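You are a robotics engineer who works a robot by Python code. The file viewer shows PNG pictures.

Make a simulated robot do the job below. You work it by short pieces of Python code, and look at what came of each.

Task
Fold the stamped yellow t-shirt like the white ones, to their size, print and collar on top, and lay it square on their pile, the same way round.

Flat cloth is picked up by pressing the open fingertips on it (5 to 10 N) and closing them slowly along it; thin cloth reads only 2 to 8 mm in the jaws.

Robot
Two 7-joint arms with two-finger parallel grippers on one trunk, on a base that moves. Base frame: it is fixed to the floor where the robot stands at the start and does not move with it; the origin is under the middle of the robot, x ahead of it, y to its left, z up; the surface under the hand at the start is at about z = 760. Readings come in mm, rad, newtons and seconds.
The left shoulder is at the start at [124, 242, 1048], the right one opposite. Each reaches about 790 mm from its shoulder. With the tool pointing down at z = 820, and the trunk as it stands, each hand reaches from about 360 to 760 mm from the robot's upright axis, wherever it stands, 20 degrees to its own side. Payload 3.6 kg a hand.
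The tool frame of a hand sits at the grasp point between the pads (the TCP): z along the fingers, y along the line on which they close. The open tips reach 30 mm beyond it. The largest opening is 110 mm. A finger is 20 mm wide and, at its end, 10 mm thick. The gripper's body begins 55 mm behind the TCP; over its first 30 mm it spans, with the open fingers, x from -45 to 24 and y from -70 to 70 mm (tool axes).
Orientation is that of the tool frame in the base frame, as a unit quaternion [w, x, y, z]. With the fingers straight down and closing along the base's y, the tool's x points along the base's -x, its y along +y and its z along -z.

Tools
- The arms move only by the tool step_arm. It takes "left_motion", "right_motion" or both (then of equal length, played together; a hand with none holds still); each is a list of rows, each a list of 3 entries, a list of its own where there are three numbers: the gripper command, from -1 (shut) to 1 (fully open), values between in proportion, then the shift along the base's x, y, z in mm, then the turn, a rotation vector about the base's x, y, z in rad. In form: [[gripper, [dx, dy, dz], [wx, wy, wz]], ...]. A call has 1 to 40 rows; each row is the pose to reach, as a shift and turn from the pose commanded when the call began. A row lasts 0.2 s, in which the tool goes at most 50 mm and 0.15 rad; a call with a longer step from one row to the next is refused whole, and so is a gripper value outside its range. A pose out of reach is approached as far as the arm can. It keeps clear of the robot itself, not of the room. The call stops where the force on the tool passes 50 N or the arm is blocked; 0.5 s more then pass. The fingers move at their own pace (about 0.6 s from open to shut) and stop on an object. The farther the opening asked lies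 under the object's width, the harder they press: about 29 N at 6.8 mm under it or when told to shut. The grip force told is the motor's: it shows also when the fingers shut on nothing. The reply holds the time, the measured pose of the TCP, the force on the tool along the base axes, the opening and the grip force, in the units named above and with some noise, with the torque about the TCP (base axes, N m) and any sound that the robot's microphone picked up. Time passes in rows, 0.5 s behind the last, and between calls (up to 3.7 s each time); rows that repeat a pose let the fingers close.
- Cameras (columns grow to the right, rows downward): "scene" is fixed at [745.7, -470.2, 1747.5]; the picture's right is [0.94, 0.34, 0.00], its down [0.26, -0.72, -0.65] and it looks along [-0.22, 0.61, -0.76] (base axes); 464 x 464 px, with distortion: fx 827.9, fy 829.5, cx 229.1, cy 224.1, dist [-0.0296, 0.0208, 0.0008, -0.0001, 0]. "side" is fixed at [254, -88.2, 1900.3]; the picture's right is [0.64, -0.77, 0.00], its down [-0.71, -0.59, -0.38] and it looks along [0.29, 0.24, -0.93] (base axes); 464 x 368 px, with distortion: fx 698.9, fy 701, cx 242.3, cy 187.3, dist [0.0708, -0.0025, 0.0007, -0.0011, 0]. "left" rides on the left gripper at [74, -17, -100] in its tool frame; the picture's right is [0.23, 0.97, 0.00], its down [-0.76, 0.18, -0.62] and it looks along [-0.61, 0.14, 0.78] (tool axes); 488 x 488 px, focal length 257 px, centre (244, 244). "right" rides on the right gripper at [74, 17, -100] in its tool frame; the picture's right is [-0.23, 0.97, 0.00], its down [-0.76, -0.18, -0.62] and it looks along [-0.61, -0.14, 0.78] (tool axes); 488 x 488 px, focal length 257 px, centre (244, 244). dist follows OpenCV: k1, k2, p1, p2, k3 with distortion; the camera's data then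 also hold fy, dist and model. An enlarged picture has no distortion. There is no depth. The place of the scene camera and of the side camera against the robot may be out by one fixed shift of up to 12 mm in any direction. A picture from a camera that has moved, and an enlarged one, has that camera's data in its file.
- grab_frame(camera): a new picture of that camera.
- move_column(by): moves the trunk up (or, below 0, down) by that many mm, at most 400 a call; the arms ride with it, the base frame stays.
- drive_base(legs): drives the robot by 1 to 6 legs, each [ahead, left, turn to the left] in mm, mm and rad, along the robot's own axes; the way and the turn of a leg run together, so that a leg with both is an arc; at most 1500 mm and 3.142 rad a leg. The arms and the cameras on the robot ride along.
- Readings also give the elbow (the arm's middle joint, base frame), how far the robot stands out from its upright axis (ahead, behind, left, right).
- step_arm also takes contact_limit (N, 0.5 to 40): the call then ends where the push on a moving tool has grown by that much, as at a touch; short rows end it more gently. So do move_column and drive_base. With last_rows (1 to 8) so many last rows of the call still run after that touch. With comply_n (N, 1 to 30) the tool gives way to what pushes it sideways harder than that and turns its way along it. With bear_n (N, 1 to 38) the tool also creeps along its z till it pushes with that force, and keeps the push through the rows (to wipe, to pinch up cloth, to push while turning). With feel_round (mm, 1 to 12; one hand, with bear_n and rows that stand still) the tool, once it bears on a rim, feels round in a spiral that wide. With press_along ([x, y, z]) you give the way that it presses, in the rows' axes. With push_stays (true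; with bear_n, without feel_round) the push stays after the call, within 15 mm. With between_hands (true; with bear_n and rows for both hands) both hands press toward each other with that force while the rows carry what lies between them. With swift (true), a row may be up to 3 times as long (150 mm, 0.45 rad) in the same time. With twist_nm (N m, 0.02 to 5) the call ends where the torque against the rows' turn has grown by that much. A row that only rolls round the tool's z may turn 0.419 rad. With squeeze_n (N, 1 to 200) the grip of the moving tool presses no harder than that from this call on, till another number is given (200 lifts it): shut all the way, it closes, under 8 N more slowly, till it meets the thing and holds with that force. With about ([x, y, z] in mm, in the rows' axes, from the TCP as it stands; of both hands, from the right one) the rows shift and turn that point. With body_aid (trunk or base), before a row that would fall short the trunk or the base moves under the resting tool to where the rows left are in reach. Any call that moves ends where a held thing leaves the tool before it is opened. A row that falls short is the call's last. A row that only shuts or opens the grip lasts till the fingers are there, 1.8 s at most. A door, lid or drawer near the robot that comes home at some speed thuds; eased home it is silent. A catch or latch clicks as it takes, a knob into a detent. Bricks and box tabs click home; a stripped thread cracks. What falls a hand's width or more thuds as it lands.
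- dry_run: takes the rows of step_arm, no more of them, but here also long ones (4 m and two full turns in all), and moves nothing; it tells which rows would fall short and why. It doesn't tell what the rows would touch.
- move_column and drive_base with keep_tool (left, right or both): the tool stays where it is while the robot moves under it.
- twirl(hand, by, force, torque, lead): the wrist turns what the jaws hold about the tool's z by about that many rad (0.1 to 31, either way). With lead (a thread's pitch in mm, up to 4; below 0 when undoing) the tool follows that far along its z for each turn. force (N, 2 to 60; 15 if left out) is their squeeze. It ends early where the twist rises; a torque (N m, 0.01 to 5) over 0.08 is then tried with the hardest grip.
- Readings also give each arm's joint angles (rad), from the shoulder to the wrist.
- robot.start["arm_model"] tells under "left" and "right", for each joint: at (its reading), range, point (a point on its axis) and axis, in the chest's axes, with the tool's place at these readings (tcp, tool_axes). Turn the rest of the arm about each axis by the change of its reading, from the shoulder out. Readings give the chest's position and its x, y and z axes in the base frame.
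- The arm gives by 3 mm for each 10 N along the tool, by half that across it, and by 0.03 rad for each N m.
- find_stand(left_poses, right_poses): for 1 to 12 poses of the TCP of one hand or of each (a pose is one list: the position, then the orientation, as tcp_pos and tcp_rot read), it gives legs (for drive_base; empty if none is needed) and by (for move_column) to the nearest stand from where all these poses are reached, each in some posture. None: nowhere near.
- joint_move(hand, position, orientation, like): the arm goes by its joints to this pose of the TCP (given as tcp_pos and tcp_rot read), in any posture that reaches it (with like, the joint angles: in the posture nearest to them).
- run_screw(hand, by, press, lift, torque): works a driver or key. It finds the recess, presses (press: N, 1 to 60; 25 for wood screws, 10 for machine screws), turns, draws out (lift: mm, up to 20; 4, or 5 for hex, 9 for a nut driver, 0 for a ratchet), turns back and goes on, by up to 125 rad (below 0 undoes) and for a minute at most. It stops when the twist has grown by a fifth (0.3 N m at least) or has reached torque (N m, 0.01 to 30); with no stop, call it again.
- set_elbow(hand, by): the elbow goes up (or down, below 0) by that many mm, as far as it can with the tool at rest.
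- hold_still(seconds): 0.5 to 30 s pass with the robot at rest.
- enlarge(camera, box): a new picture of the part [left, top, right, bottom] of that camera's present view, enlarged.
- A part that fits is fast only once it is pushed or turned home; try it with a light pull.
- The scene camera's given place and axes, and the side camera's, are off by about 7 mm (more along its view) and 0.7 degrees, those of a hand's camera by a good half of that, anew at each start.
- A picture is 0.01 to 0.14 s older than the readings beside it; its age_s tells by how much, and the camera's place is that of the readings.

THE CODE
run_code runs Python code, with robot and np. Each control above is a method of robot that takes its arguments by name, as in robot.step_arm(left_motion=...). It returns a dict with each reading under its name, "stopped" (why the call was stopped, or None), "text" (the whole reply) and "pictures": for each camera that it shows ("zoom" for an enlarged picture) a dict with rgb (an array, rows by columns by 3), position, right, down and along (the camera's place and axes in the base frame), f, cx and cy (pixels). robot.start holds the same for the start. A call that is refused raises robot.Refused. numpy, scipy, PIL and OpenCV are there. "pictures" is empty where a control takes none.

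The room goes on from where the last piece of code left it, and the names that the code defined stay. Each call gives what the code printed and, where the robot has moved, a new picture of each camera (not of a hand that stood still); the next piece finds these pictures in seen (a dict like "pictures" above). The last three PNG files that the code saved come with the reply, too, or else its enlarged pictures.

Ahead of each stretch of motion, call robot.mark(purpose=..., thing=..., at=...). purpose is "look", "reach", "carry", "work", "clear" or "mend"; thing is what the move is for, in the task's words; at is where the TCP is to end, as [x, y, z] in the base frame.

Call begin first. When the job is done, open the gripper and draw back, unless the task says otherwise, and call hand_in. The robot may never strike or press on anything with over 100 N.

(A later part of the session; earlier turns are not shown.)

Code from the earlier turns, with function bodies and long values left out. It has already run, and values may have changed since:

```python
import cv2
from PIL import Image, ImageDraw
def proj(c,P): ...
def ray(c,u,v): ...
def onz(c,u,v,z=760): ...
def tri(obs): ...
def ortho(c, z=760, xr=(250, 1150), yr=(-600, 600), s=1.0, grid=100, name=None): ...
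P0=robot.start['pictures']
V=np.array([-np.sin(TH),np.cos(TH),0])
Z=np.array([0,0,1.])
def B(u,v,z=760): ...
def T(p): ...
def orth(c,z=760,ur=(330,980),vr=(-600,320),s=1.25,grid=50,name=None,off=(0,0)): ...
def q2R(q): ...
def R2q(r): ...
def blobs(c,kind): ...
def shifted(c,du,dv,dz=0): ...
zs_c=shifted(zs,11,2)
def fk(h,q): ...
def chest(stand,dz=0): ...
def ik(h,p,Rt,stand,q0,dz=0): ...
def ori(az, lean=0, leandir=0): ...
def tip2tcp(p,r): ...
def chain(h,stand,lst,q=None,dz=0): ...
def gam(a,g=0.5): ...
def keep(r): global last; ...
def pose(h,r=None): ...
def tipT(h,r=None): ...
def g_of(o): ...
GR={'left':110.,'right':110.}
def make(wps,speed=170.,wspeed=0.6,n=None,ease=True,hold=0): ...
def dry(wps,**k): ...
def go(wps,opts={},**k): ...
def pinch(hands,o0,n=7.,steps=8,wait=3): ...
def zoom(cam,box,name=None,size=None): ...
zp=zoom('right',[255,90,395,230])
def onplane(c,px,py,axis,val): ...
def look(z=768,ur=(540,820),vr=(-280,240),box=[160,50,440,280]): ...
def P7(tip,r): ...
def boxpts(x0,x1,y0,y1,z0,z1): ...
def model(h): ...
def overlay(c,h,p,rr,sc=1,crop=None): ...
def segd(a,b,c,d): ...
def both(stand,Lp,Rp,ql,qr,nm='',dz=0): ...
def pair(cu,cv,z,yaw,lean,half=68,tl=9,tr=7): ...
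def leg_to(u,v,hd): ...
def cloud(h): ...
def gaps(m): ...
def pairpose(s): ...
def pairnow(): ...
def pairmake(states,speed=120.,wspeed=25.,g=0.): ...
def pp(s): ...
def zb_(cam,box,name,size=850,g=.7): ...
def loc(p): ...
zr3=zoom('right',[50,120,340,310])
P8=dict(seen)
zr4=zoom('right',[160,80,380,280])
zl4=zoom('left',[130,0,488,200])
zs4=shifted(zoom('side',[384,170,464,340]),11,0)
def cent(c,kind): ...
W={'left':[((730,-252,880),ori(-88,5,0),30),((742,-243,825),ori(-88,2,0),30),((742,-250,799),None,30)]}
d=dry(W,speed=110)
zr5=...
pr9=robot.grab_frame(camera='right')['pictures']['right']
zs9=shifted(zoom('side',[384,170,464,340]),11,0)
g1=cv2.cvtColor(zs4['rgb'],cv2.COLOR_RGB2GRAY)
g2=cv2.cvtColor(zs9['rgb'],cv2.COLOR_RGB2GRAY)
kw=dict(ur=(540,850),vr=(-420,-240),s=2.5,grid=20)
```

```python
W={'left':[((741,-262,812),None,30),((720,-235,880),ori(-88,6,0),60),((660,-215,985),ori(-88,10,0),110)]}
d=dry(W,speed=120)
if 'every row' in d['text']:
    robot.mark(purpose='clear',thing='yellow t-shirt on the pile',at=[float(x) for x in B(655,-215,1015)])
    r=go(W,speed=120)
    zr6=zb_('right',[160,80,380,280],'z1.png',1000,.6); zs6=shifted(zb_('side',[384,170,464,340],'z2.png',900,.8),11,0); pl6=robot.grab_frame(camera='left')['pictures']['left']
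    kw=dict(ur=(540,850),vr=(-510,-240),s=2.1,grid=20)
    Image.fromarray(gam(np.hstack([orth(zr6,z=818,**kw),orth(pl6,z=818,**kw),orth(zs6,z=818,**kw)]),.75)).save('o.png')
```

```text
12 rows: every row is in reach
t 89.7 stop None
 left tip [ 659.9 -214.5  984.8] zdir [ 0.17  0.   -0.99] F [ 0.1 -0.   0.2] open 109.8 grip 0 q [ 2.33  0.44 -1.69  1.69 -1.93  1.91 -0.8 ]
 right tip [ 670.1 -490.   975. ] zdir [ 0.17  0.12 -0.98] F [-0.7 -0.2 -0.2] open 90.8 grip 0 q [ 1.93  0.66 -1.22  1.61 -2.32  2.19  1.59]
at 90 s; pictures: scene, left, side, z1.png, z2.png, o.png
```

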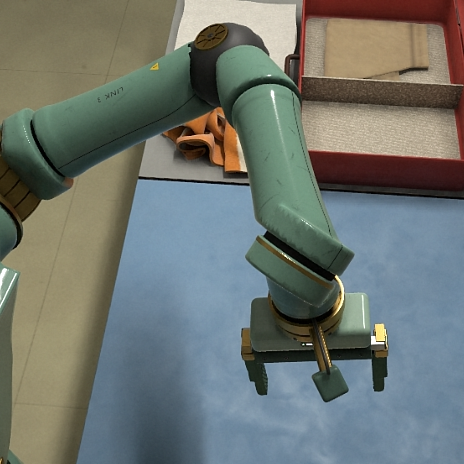

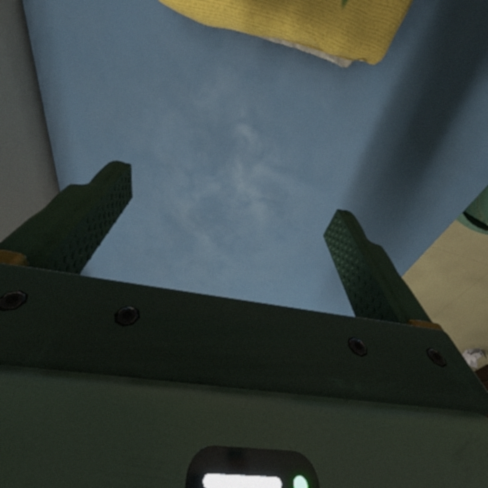

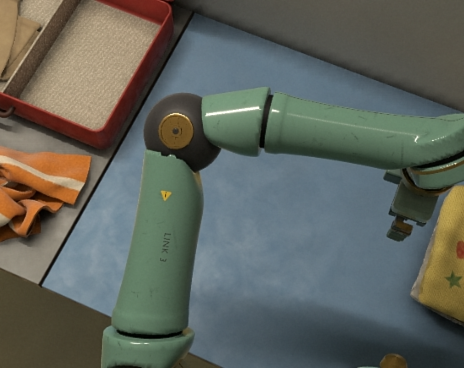

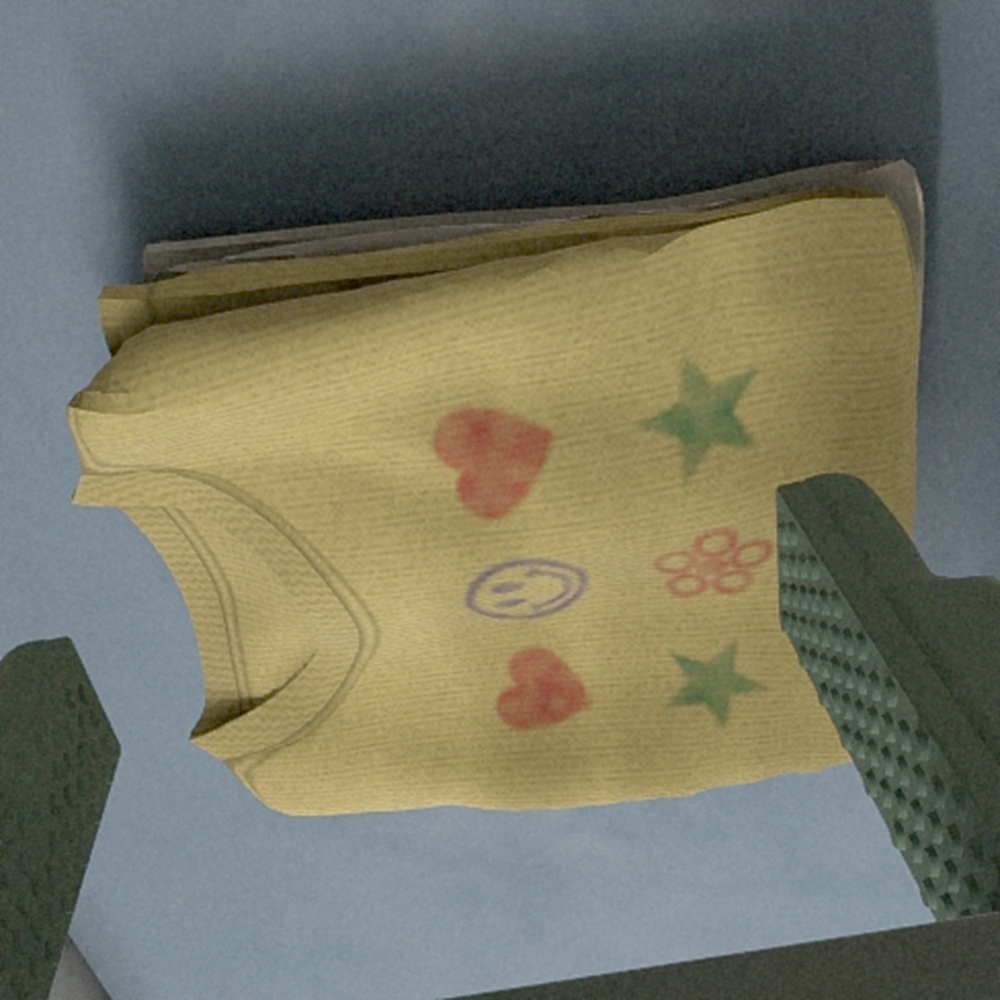

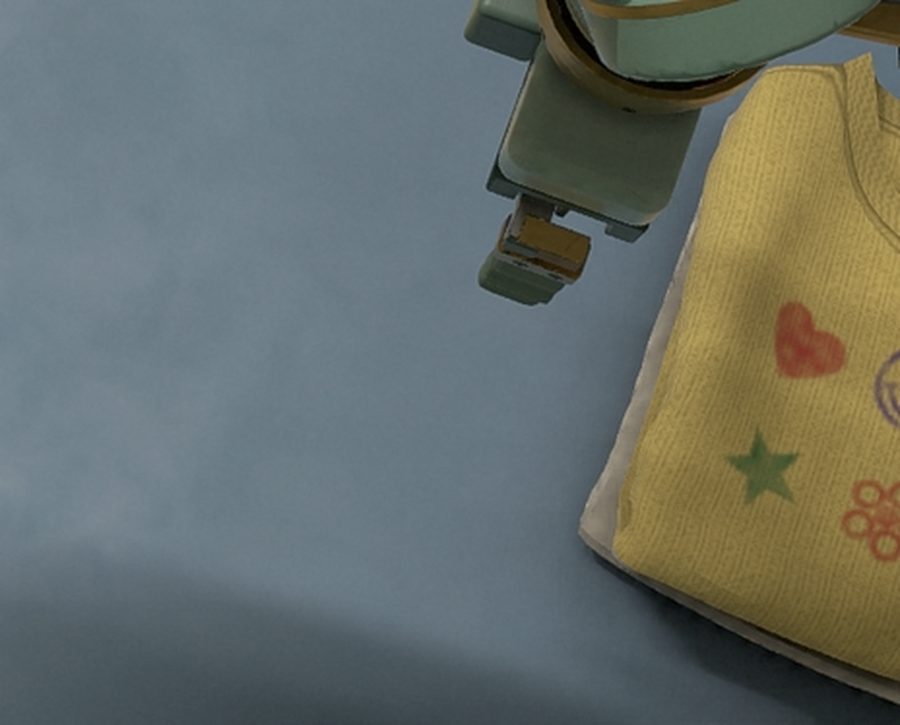

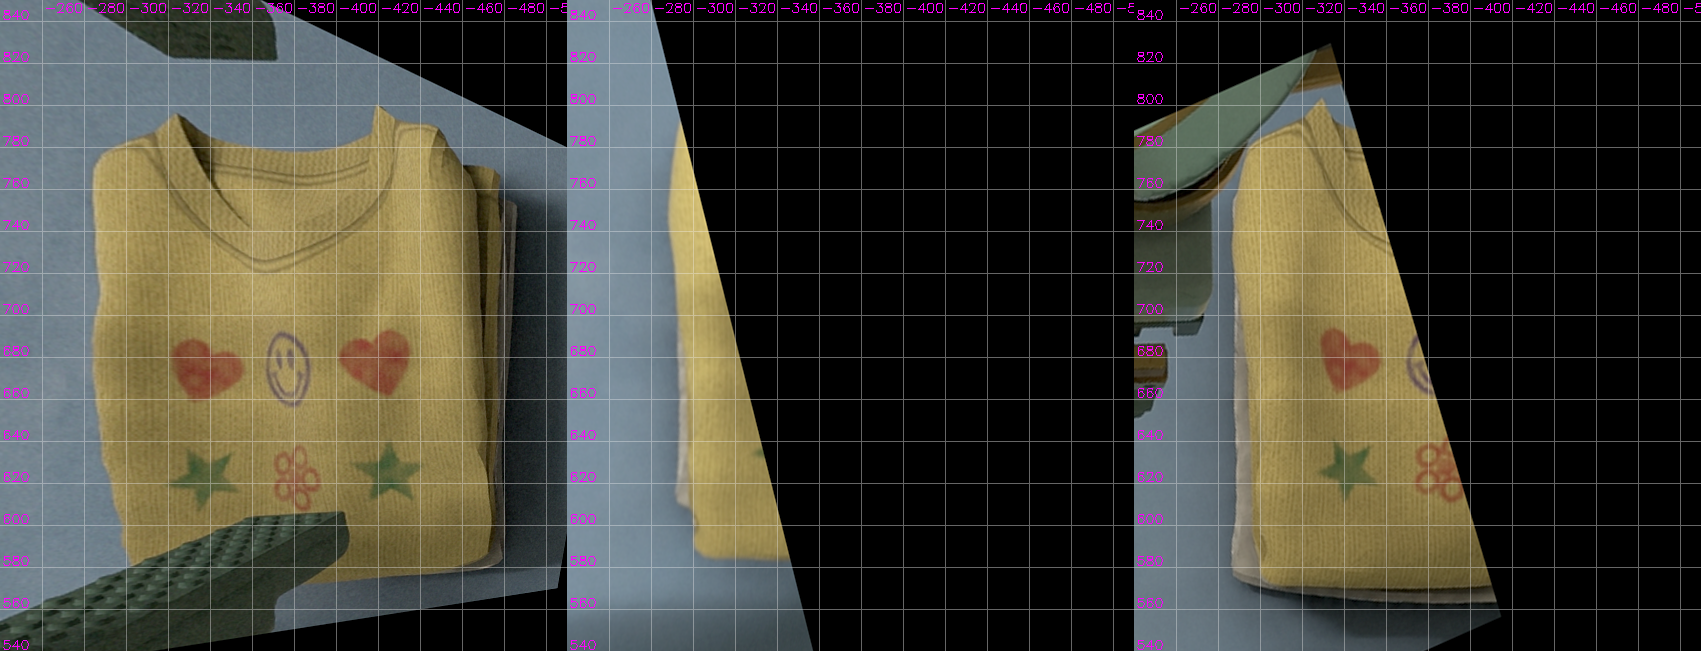

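```python
k4=488/1000; z3s=shifted(zr3,-7,0)
for nm,p3,p4,cam in [('heart R',(390,560),(476,480),z3s),('smiley',(478,680),(520,605),z3s),('collar tip L',(325,668),(208,752),z3s),('collar tip R',(135,485),(76,540),z3s),('shoulder R',(52,420),(63,447),z3s),('hem corner',(112,297),(91,330),z3s),('white low',(268,228),(152,263),zr3),('white top',(205,258),(135,285),zr3)]:
    p,e=tri([(cam,p3[0]*k4,p3[1]*k4),(zr4,p4[0]*k4,p4[1]*k4)]); print(nm,np.round(T(p)),e)
for nm,px in [('heart R',(492,460)),('star R',(703,418)),('collar R',(74,500)),('shoulder R',(68,408))]:
    print(nm,np.round(T(onz(zr6,px[0]*k4,px[1]*k4,832))))
```

```text
heart R [ 682. -415.  820.] [array([-0.1, -0.2]), array([0.1, 0.2])]
smiley [ 675. -372.  819.] [array([-0.2, -0.5]), array([0.3, 0.4])]
collar tip L [ 796. -305.  807.] [array([-0.9, -2.1]), array([1.5, 1.9])]
collar tip R [ 804. -405.  818.] [array([-1.4, -2.9]), array([1.7, 2.8])]
shoulder R [ 789. -440.  828.] [array([-2. , -3.9]), array([2. , 3.7])]
hem corner [ 784. -458.  798.] [array([-1.2, -2.7]), array([1.2, 2.5])]
white low [ 780. -456.  754.] [array([-1.3, -3.5]), array([1.4, 3.2])]
white top [ 777. -460.  777.] [array([-1.5, -3.6]), array([1.4, 3.3])]
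heart R [ 675. -428.  832.]
star R [ 625. -433.  832.]
collar R [ 790. -428.  832.]
shoulder R [ 781. -455.  832.]
at 90 s; pictures: none, as the robot has not moved
```

```python
W={'right':[((610,-505,1025),ori(-88,14,25),110)]}
d=dry(W,speed=100)
if 'every row' in d['text']:
    robot.mark(purpose='clear',thing='yellow t-shirt on the pile',at=[float(x) for x in B(603,-508,1054)])
    r=go(W,speed=100)
    prf=robot.grab_frame(camera='right')['pictures']['right']
    uv=proj(prf,np.array([B(u,v,z) for u in (550,830) for v in (-270,-500) for z in (760,830)])); bx=[int(max(0,uv[:,0].min())),int(max(0,uv[:,1].min())),int(min(488,uv[:,0].max())),int(min(488,uv[:,1].max()))]
    zf=zb_('right',bx,'z1.png',900,.6)
    kw=dict(ur=(540,850),vr=(-510,-240),s=2.3,grid=20)
    Image.fromarray(gam(np.hstack([orth(zf,z=815,**kw),orth(zp,z=792,**kw)]),.7)).save('o.png')
    sc=robot.grab_frame(camera='scene')['pictures']['scene']
    Image.fromarray(np.hstack([P0['scene']['rgb'][:220,130:],sc['rgb'][:220,130:]])).resize((1336,440)).save('z2.png')
```

```text
6 rows: every row is in reach
t 91.3 stop None
 left tip [ 660.  -214.7  984.5] zdir [ 0.17  0.   -0.99] F [0.3 0.1 0.1] open 109.8 grip 0 q [ 2.33  0.44 -1.69  1.69 -1.93  1.92 -0.8 ]
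 right tip [ 610.1 -505.6 1025. ] zdir [ 0.22  0.11 -0.97] F [-0.3 -0.3 -0.4] open 108.7 grip 0 q [ 2.04  0.8  -1.17  1.83 -2.27  2.31  1.64]
at 91 s; pictures: scene, right, side, z1.png, o.png, z2.png
```

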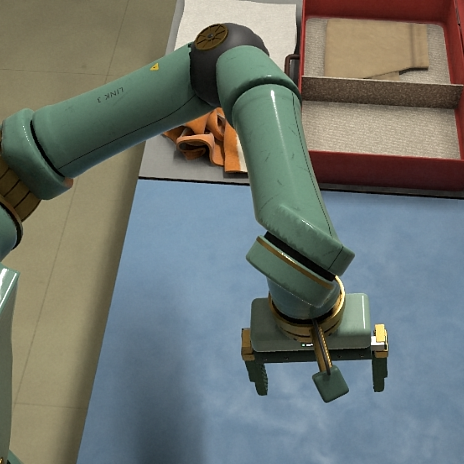

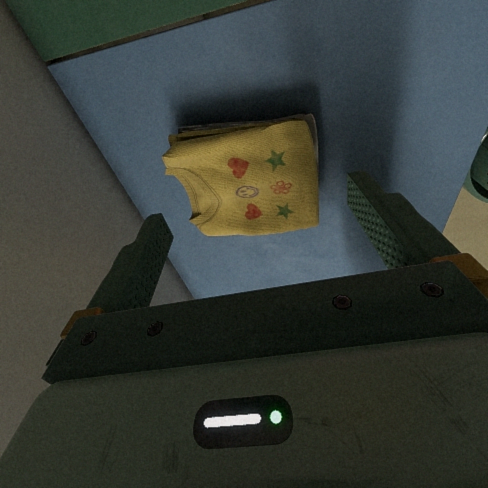

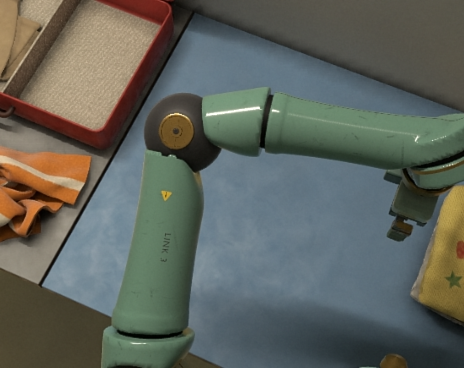

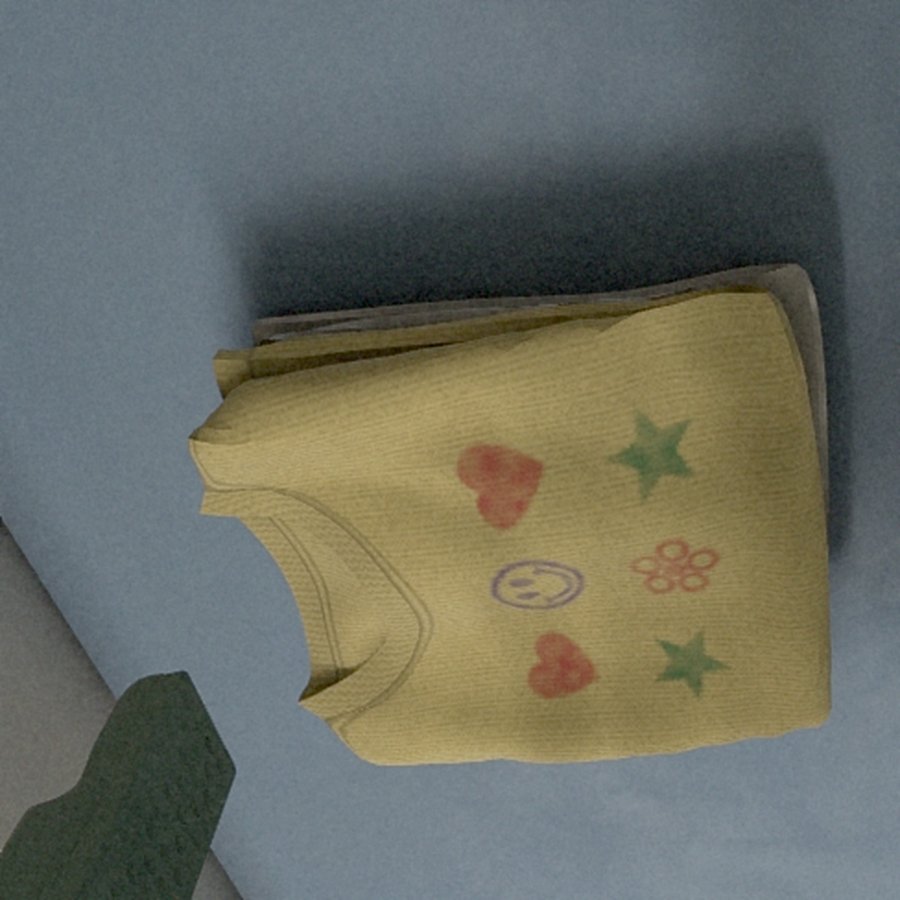

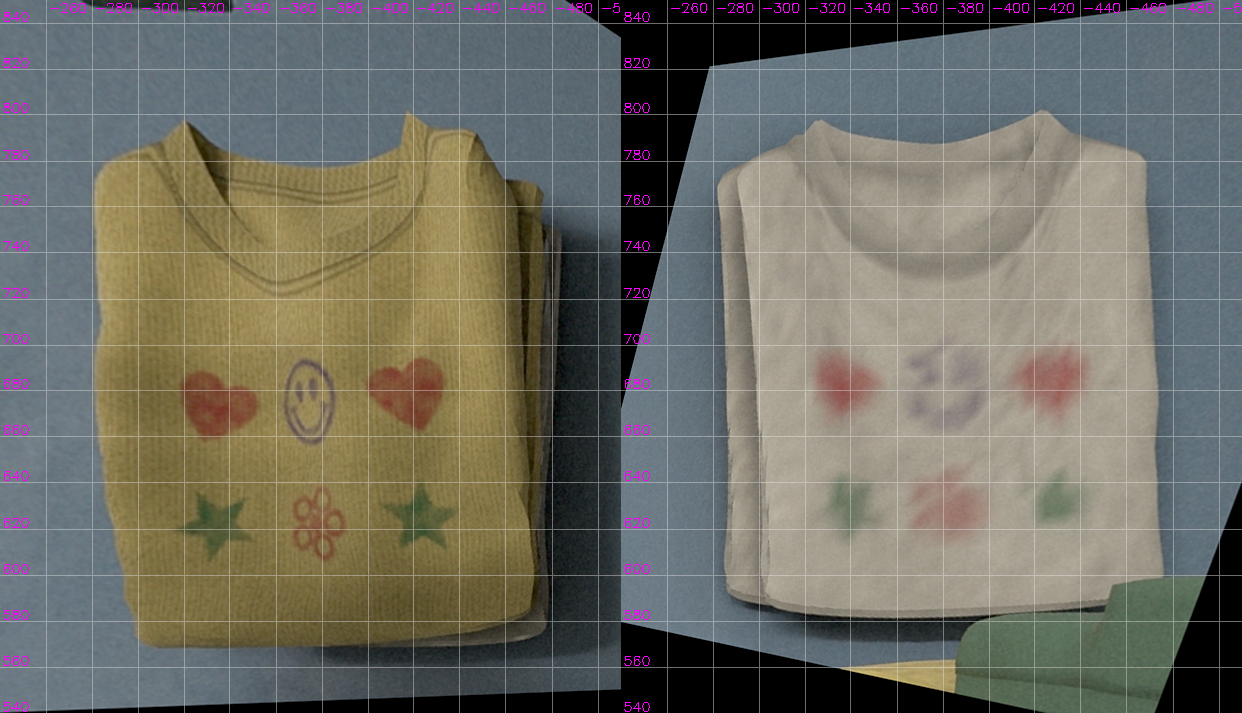

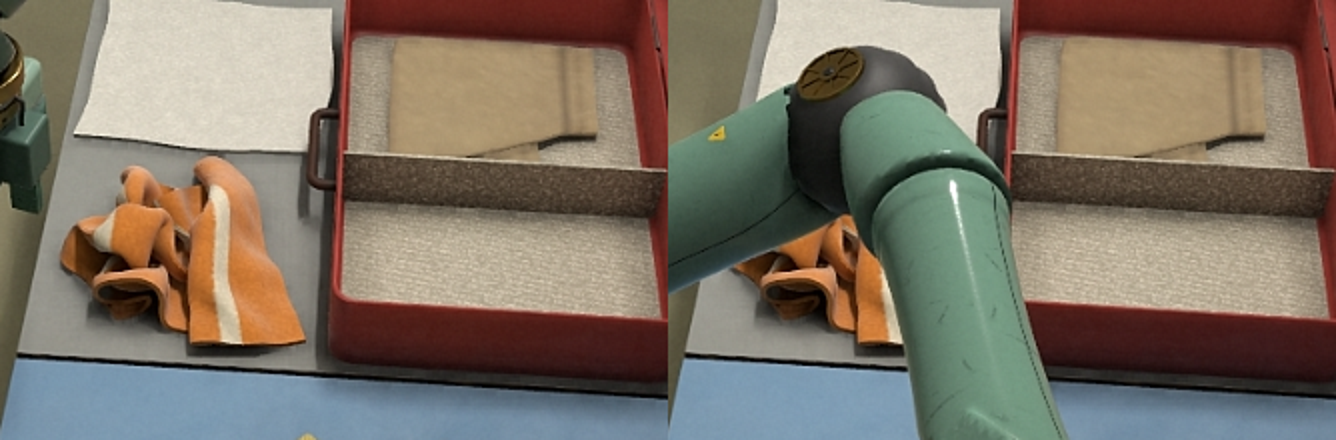

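Request:
hand_in()

```text
Handed in.
```

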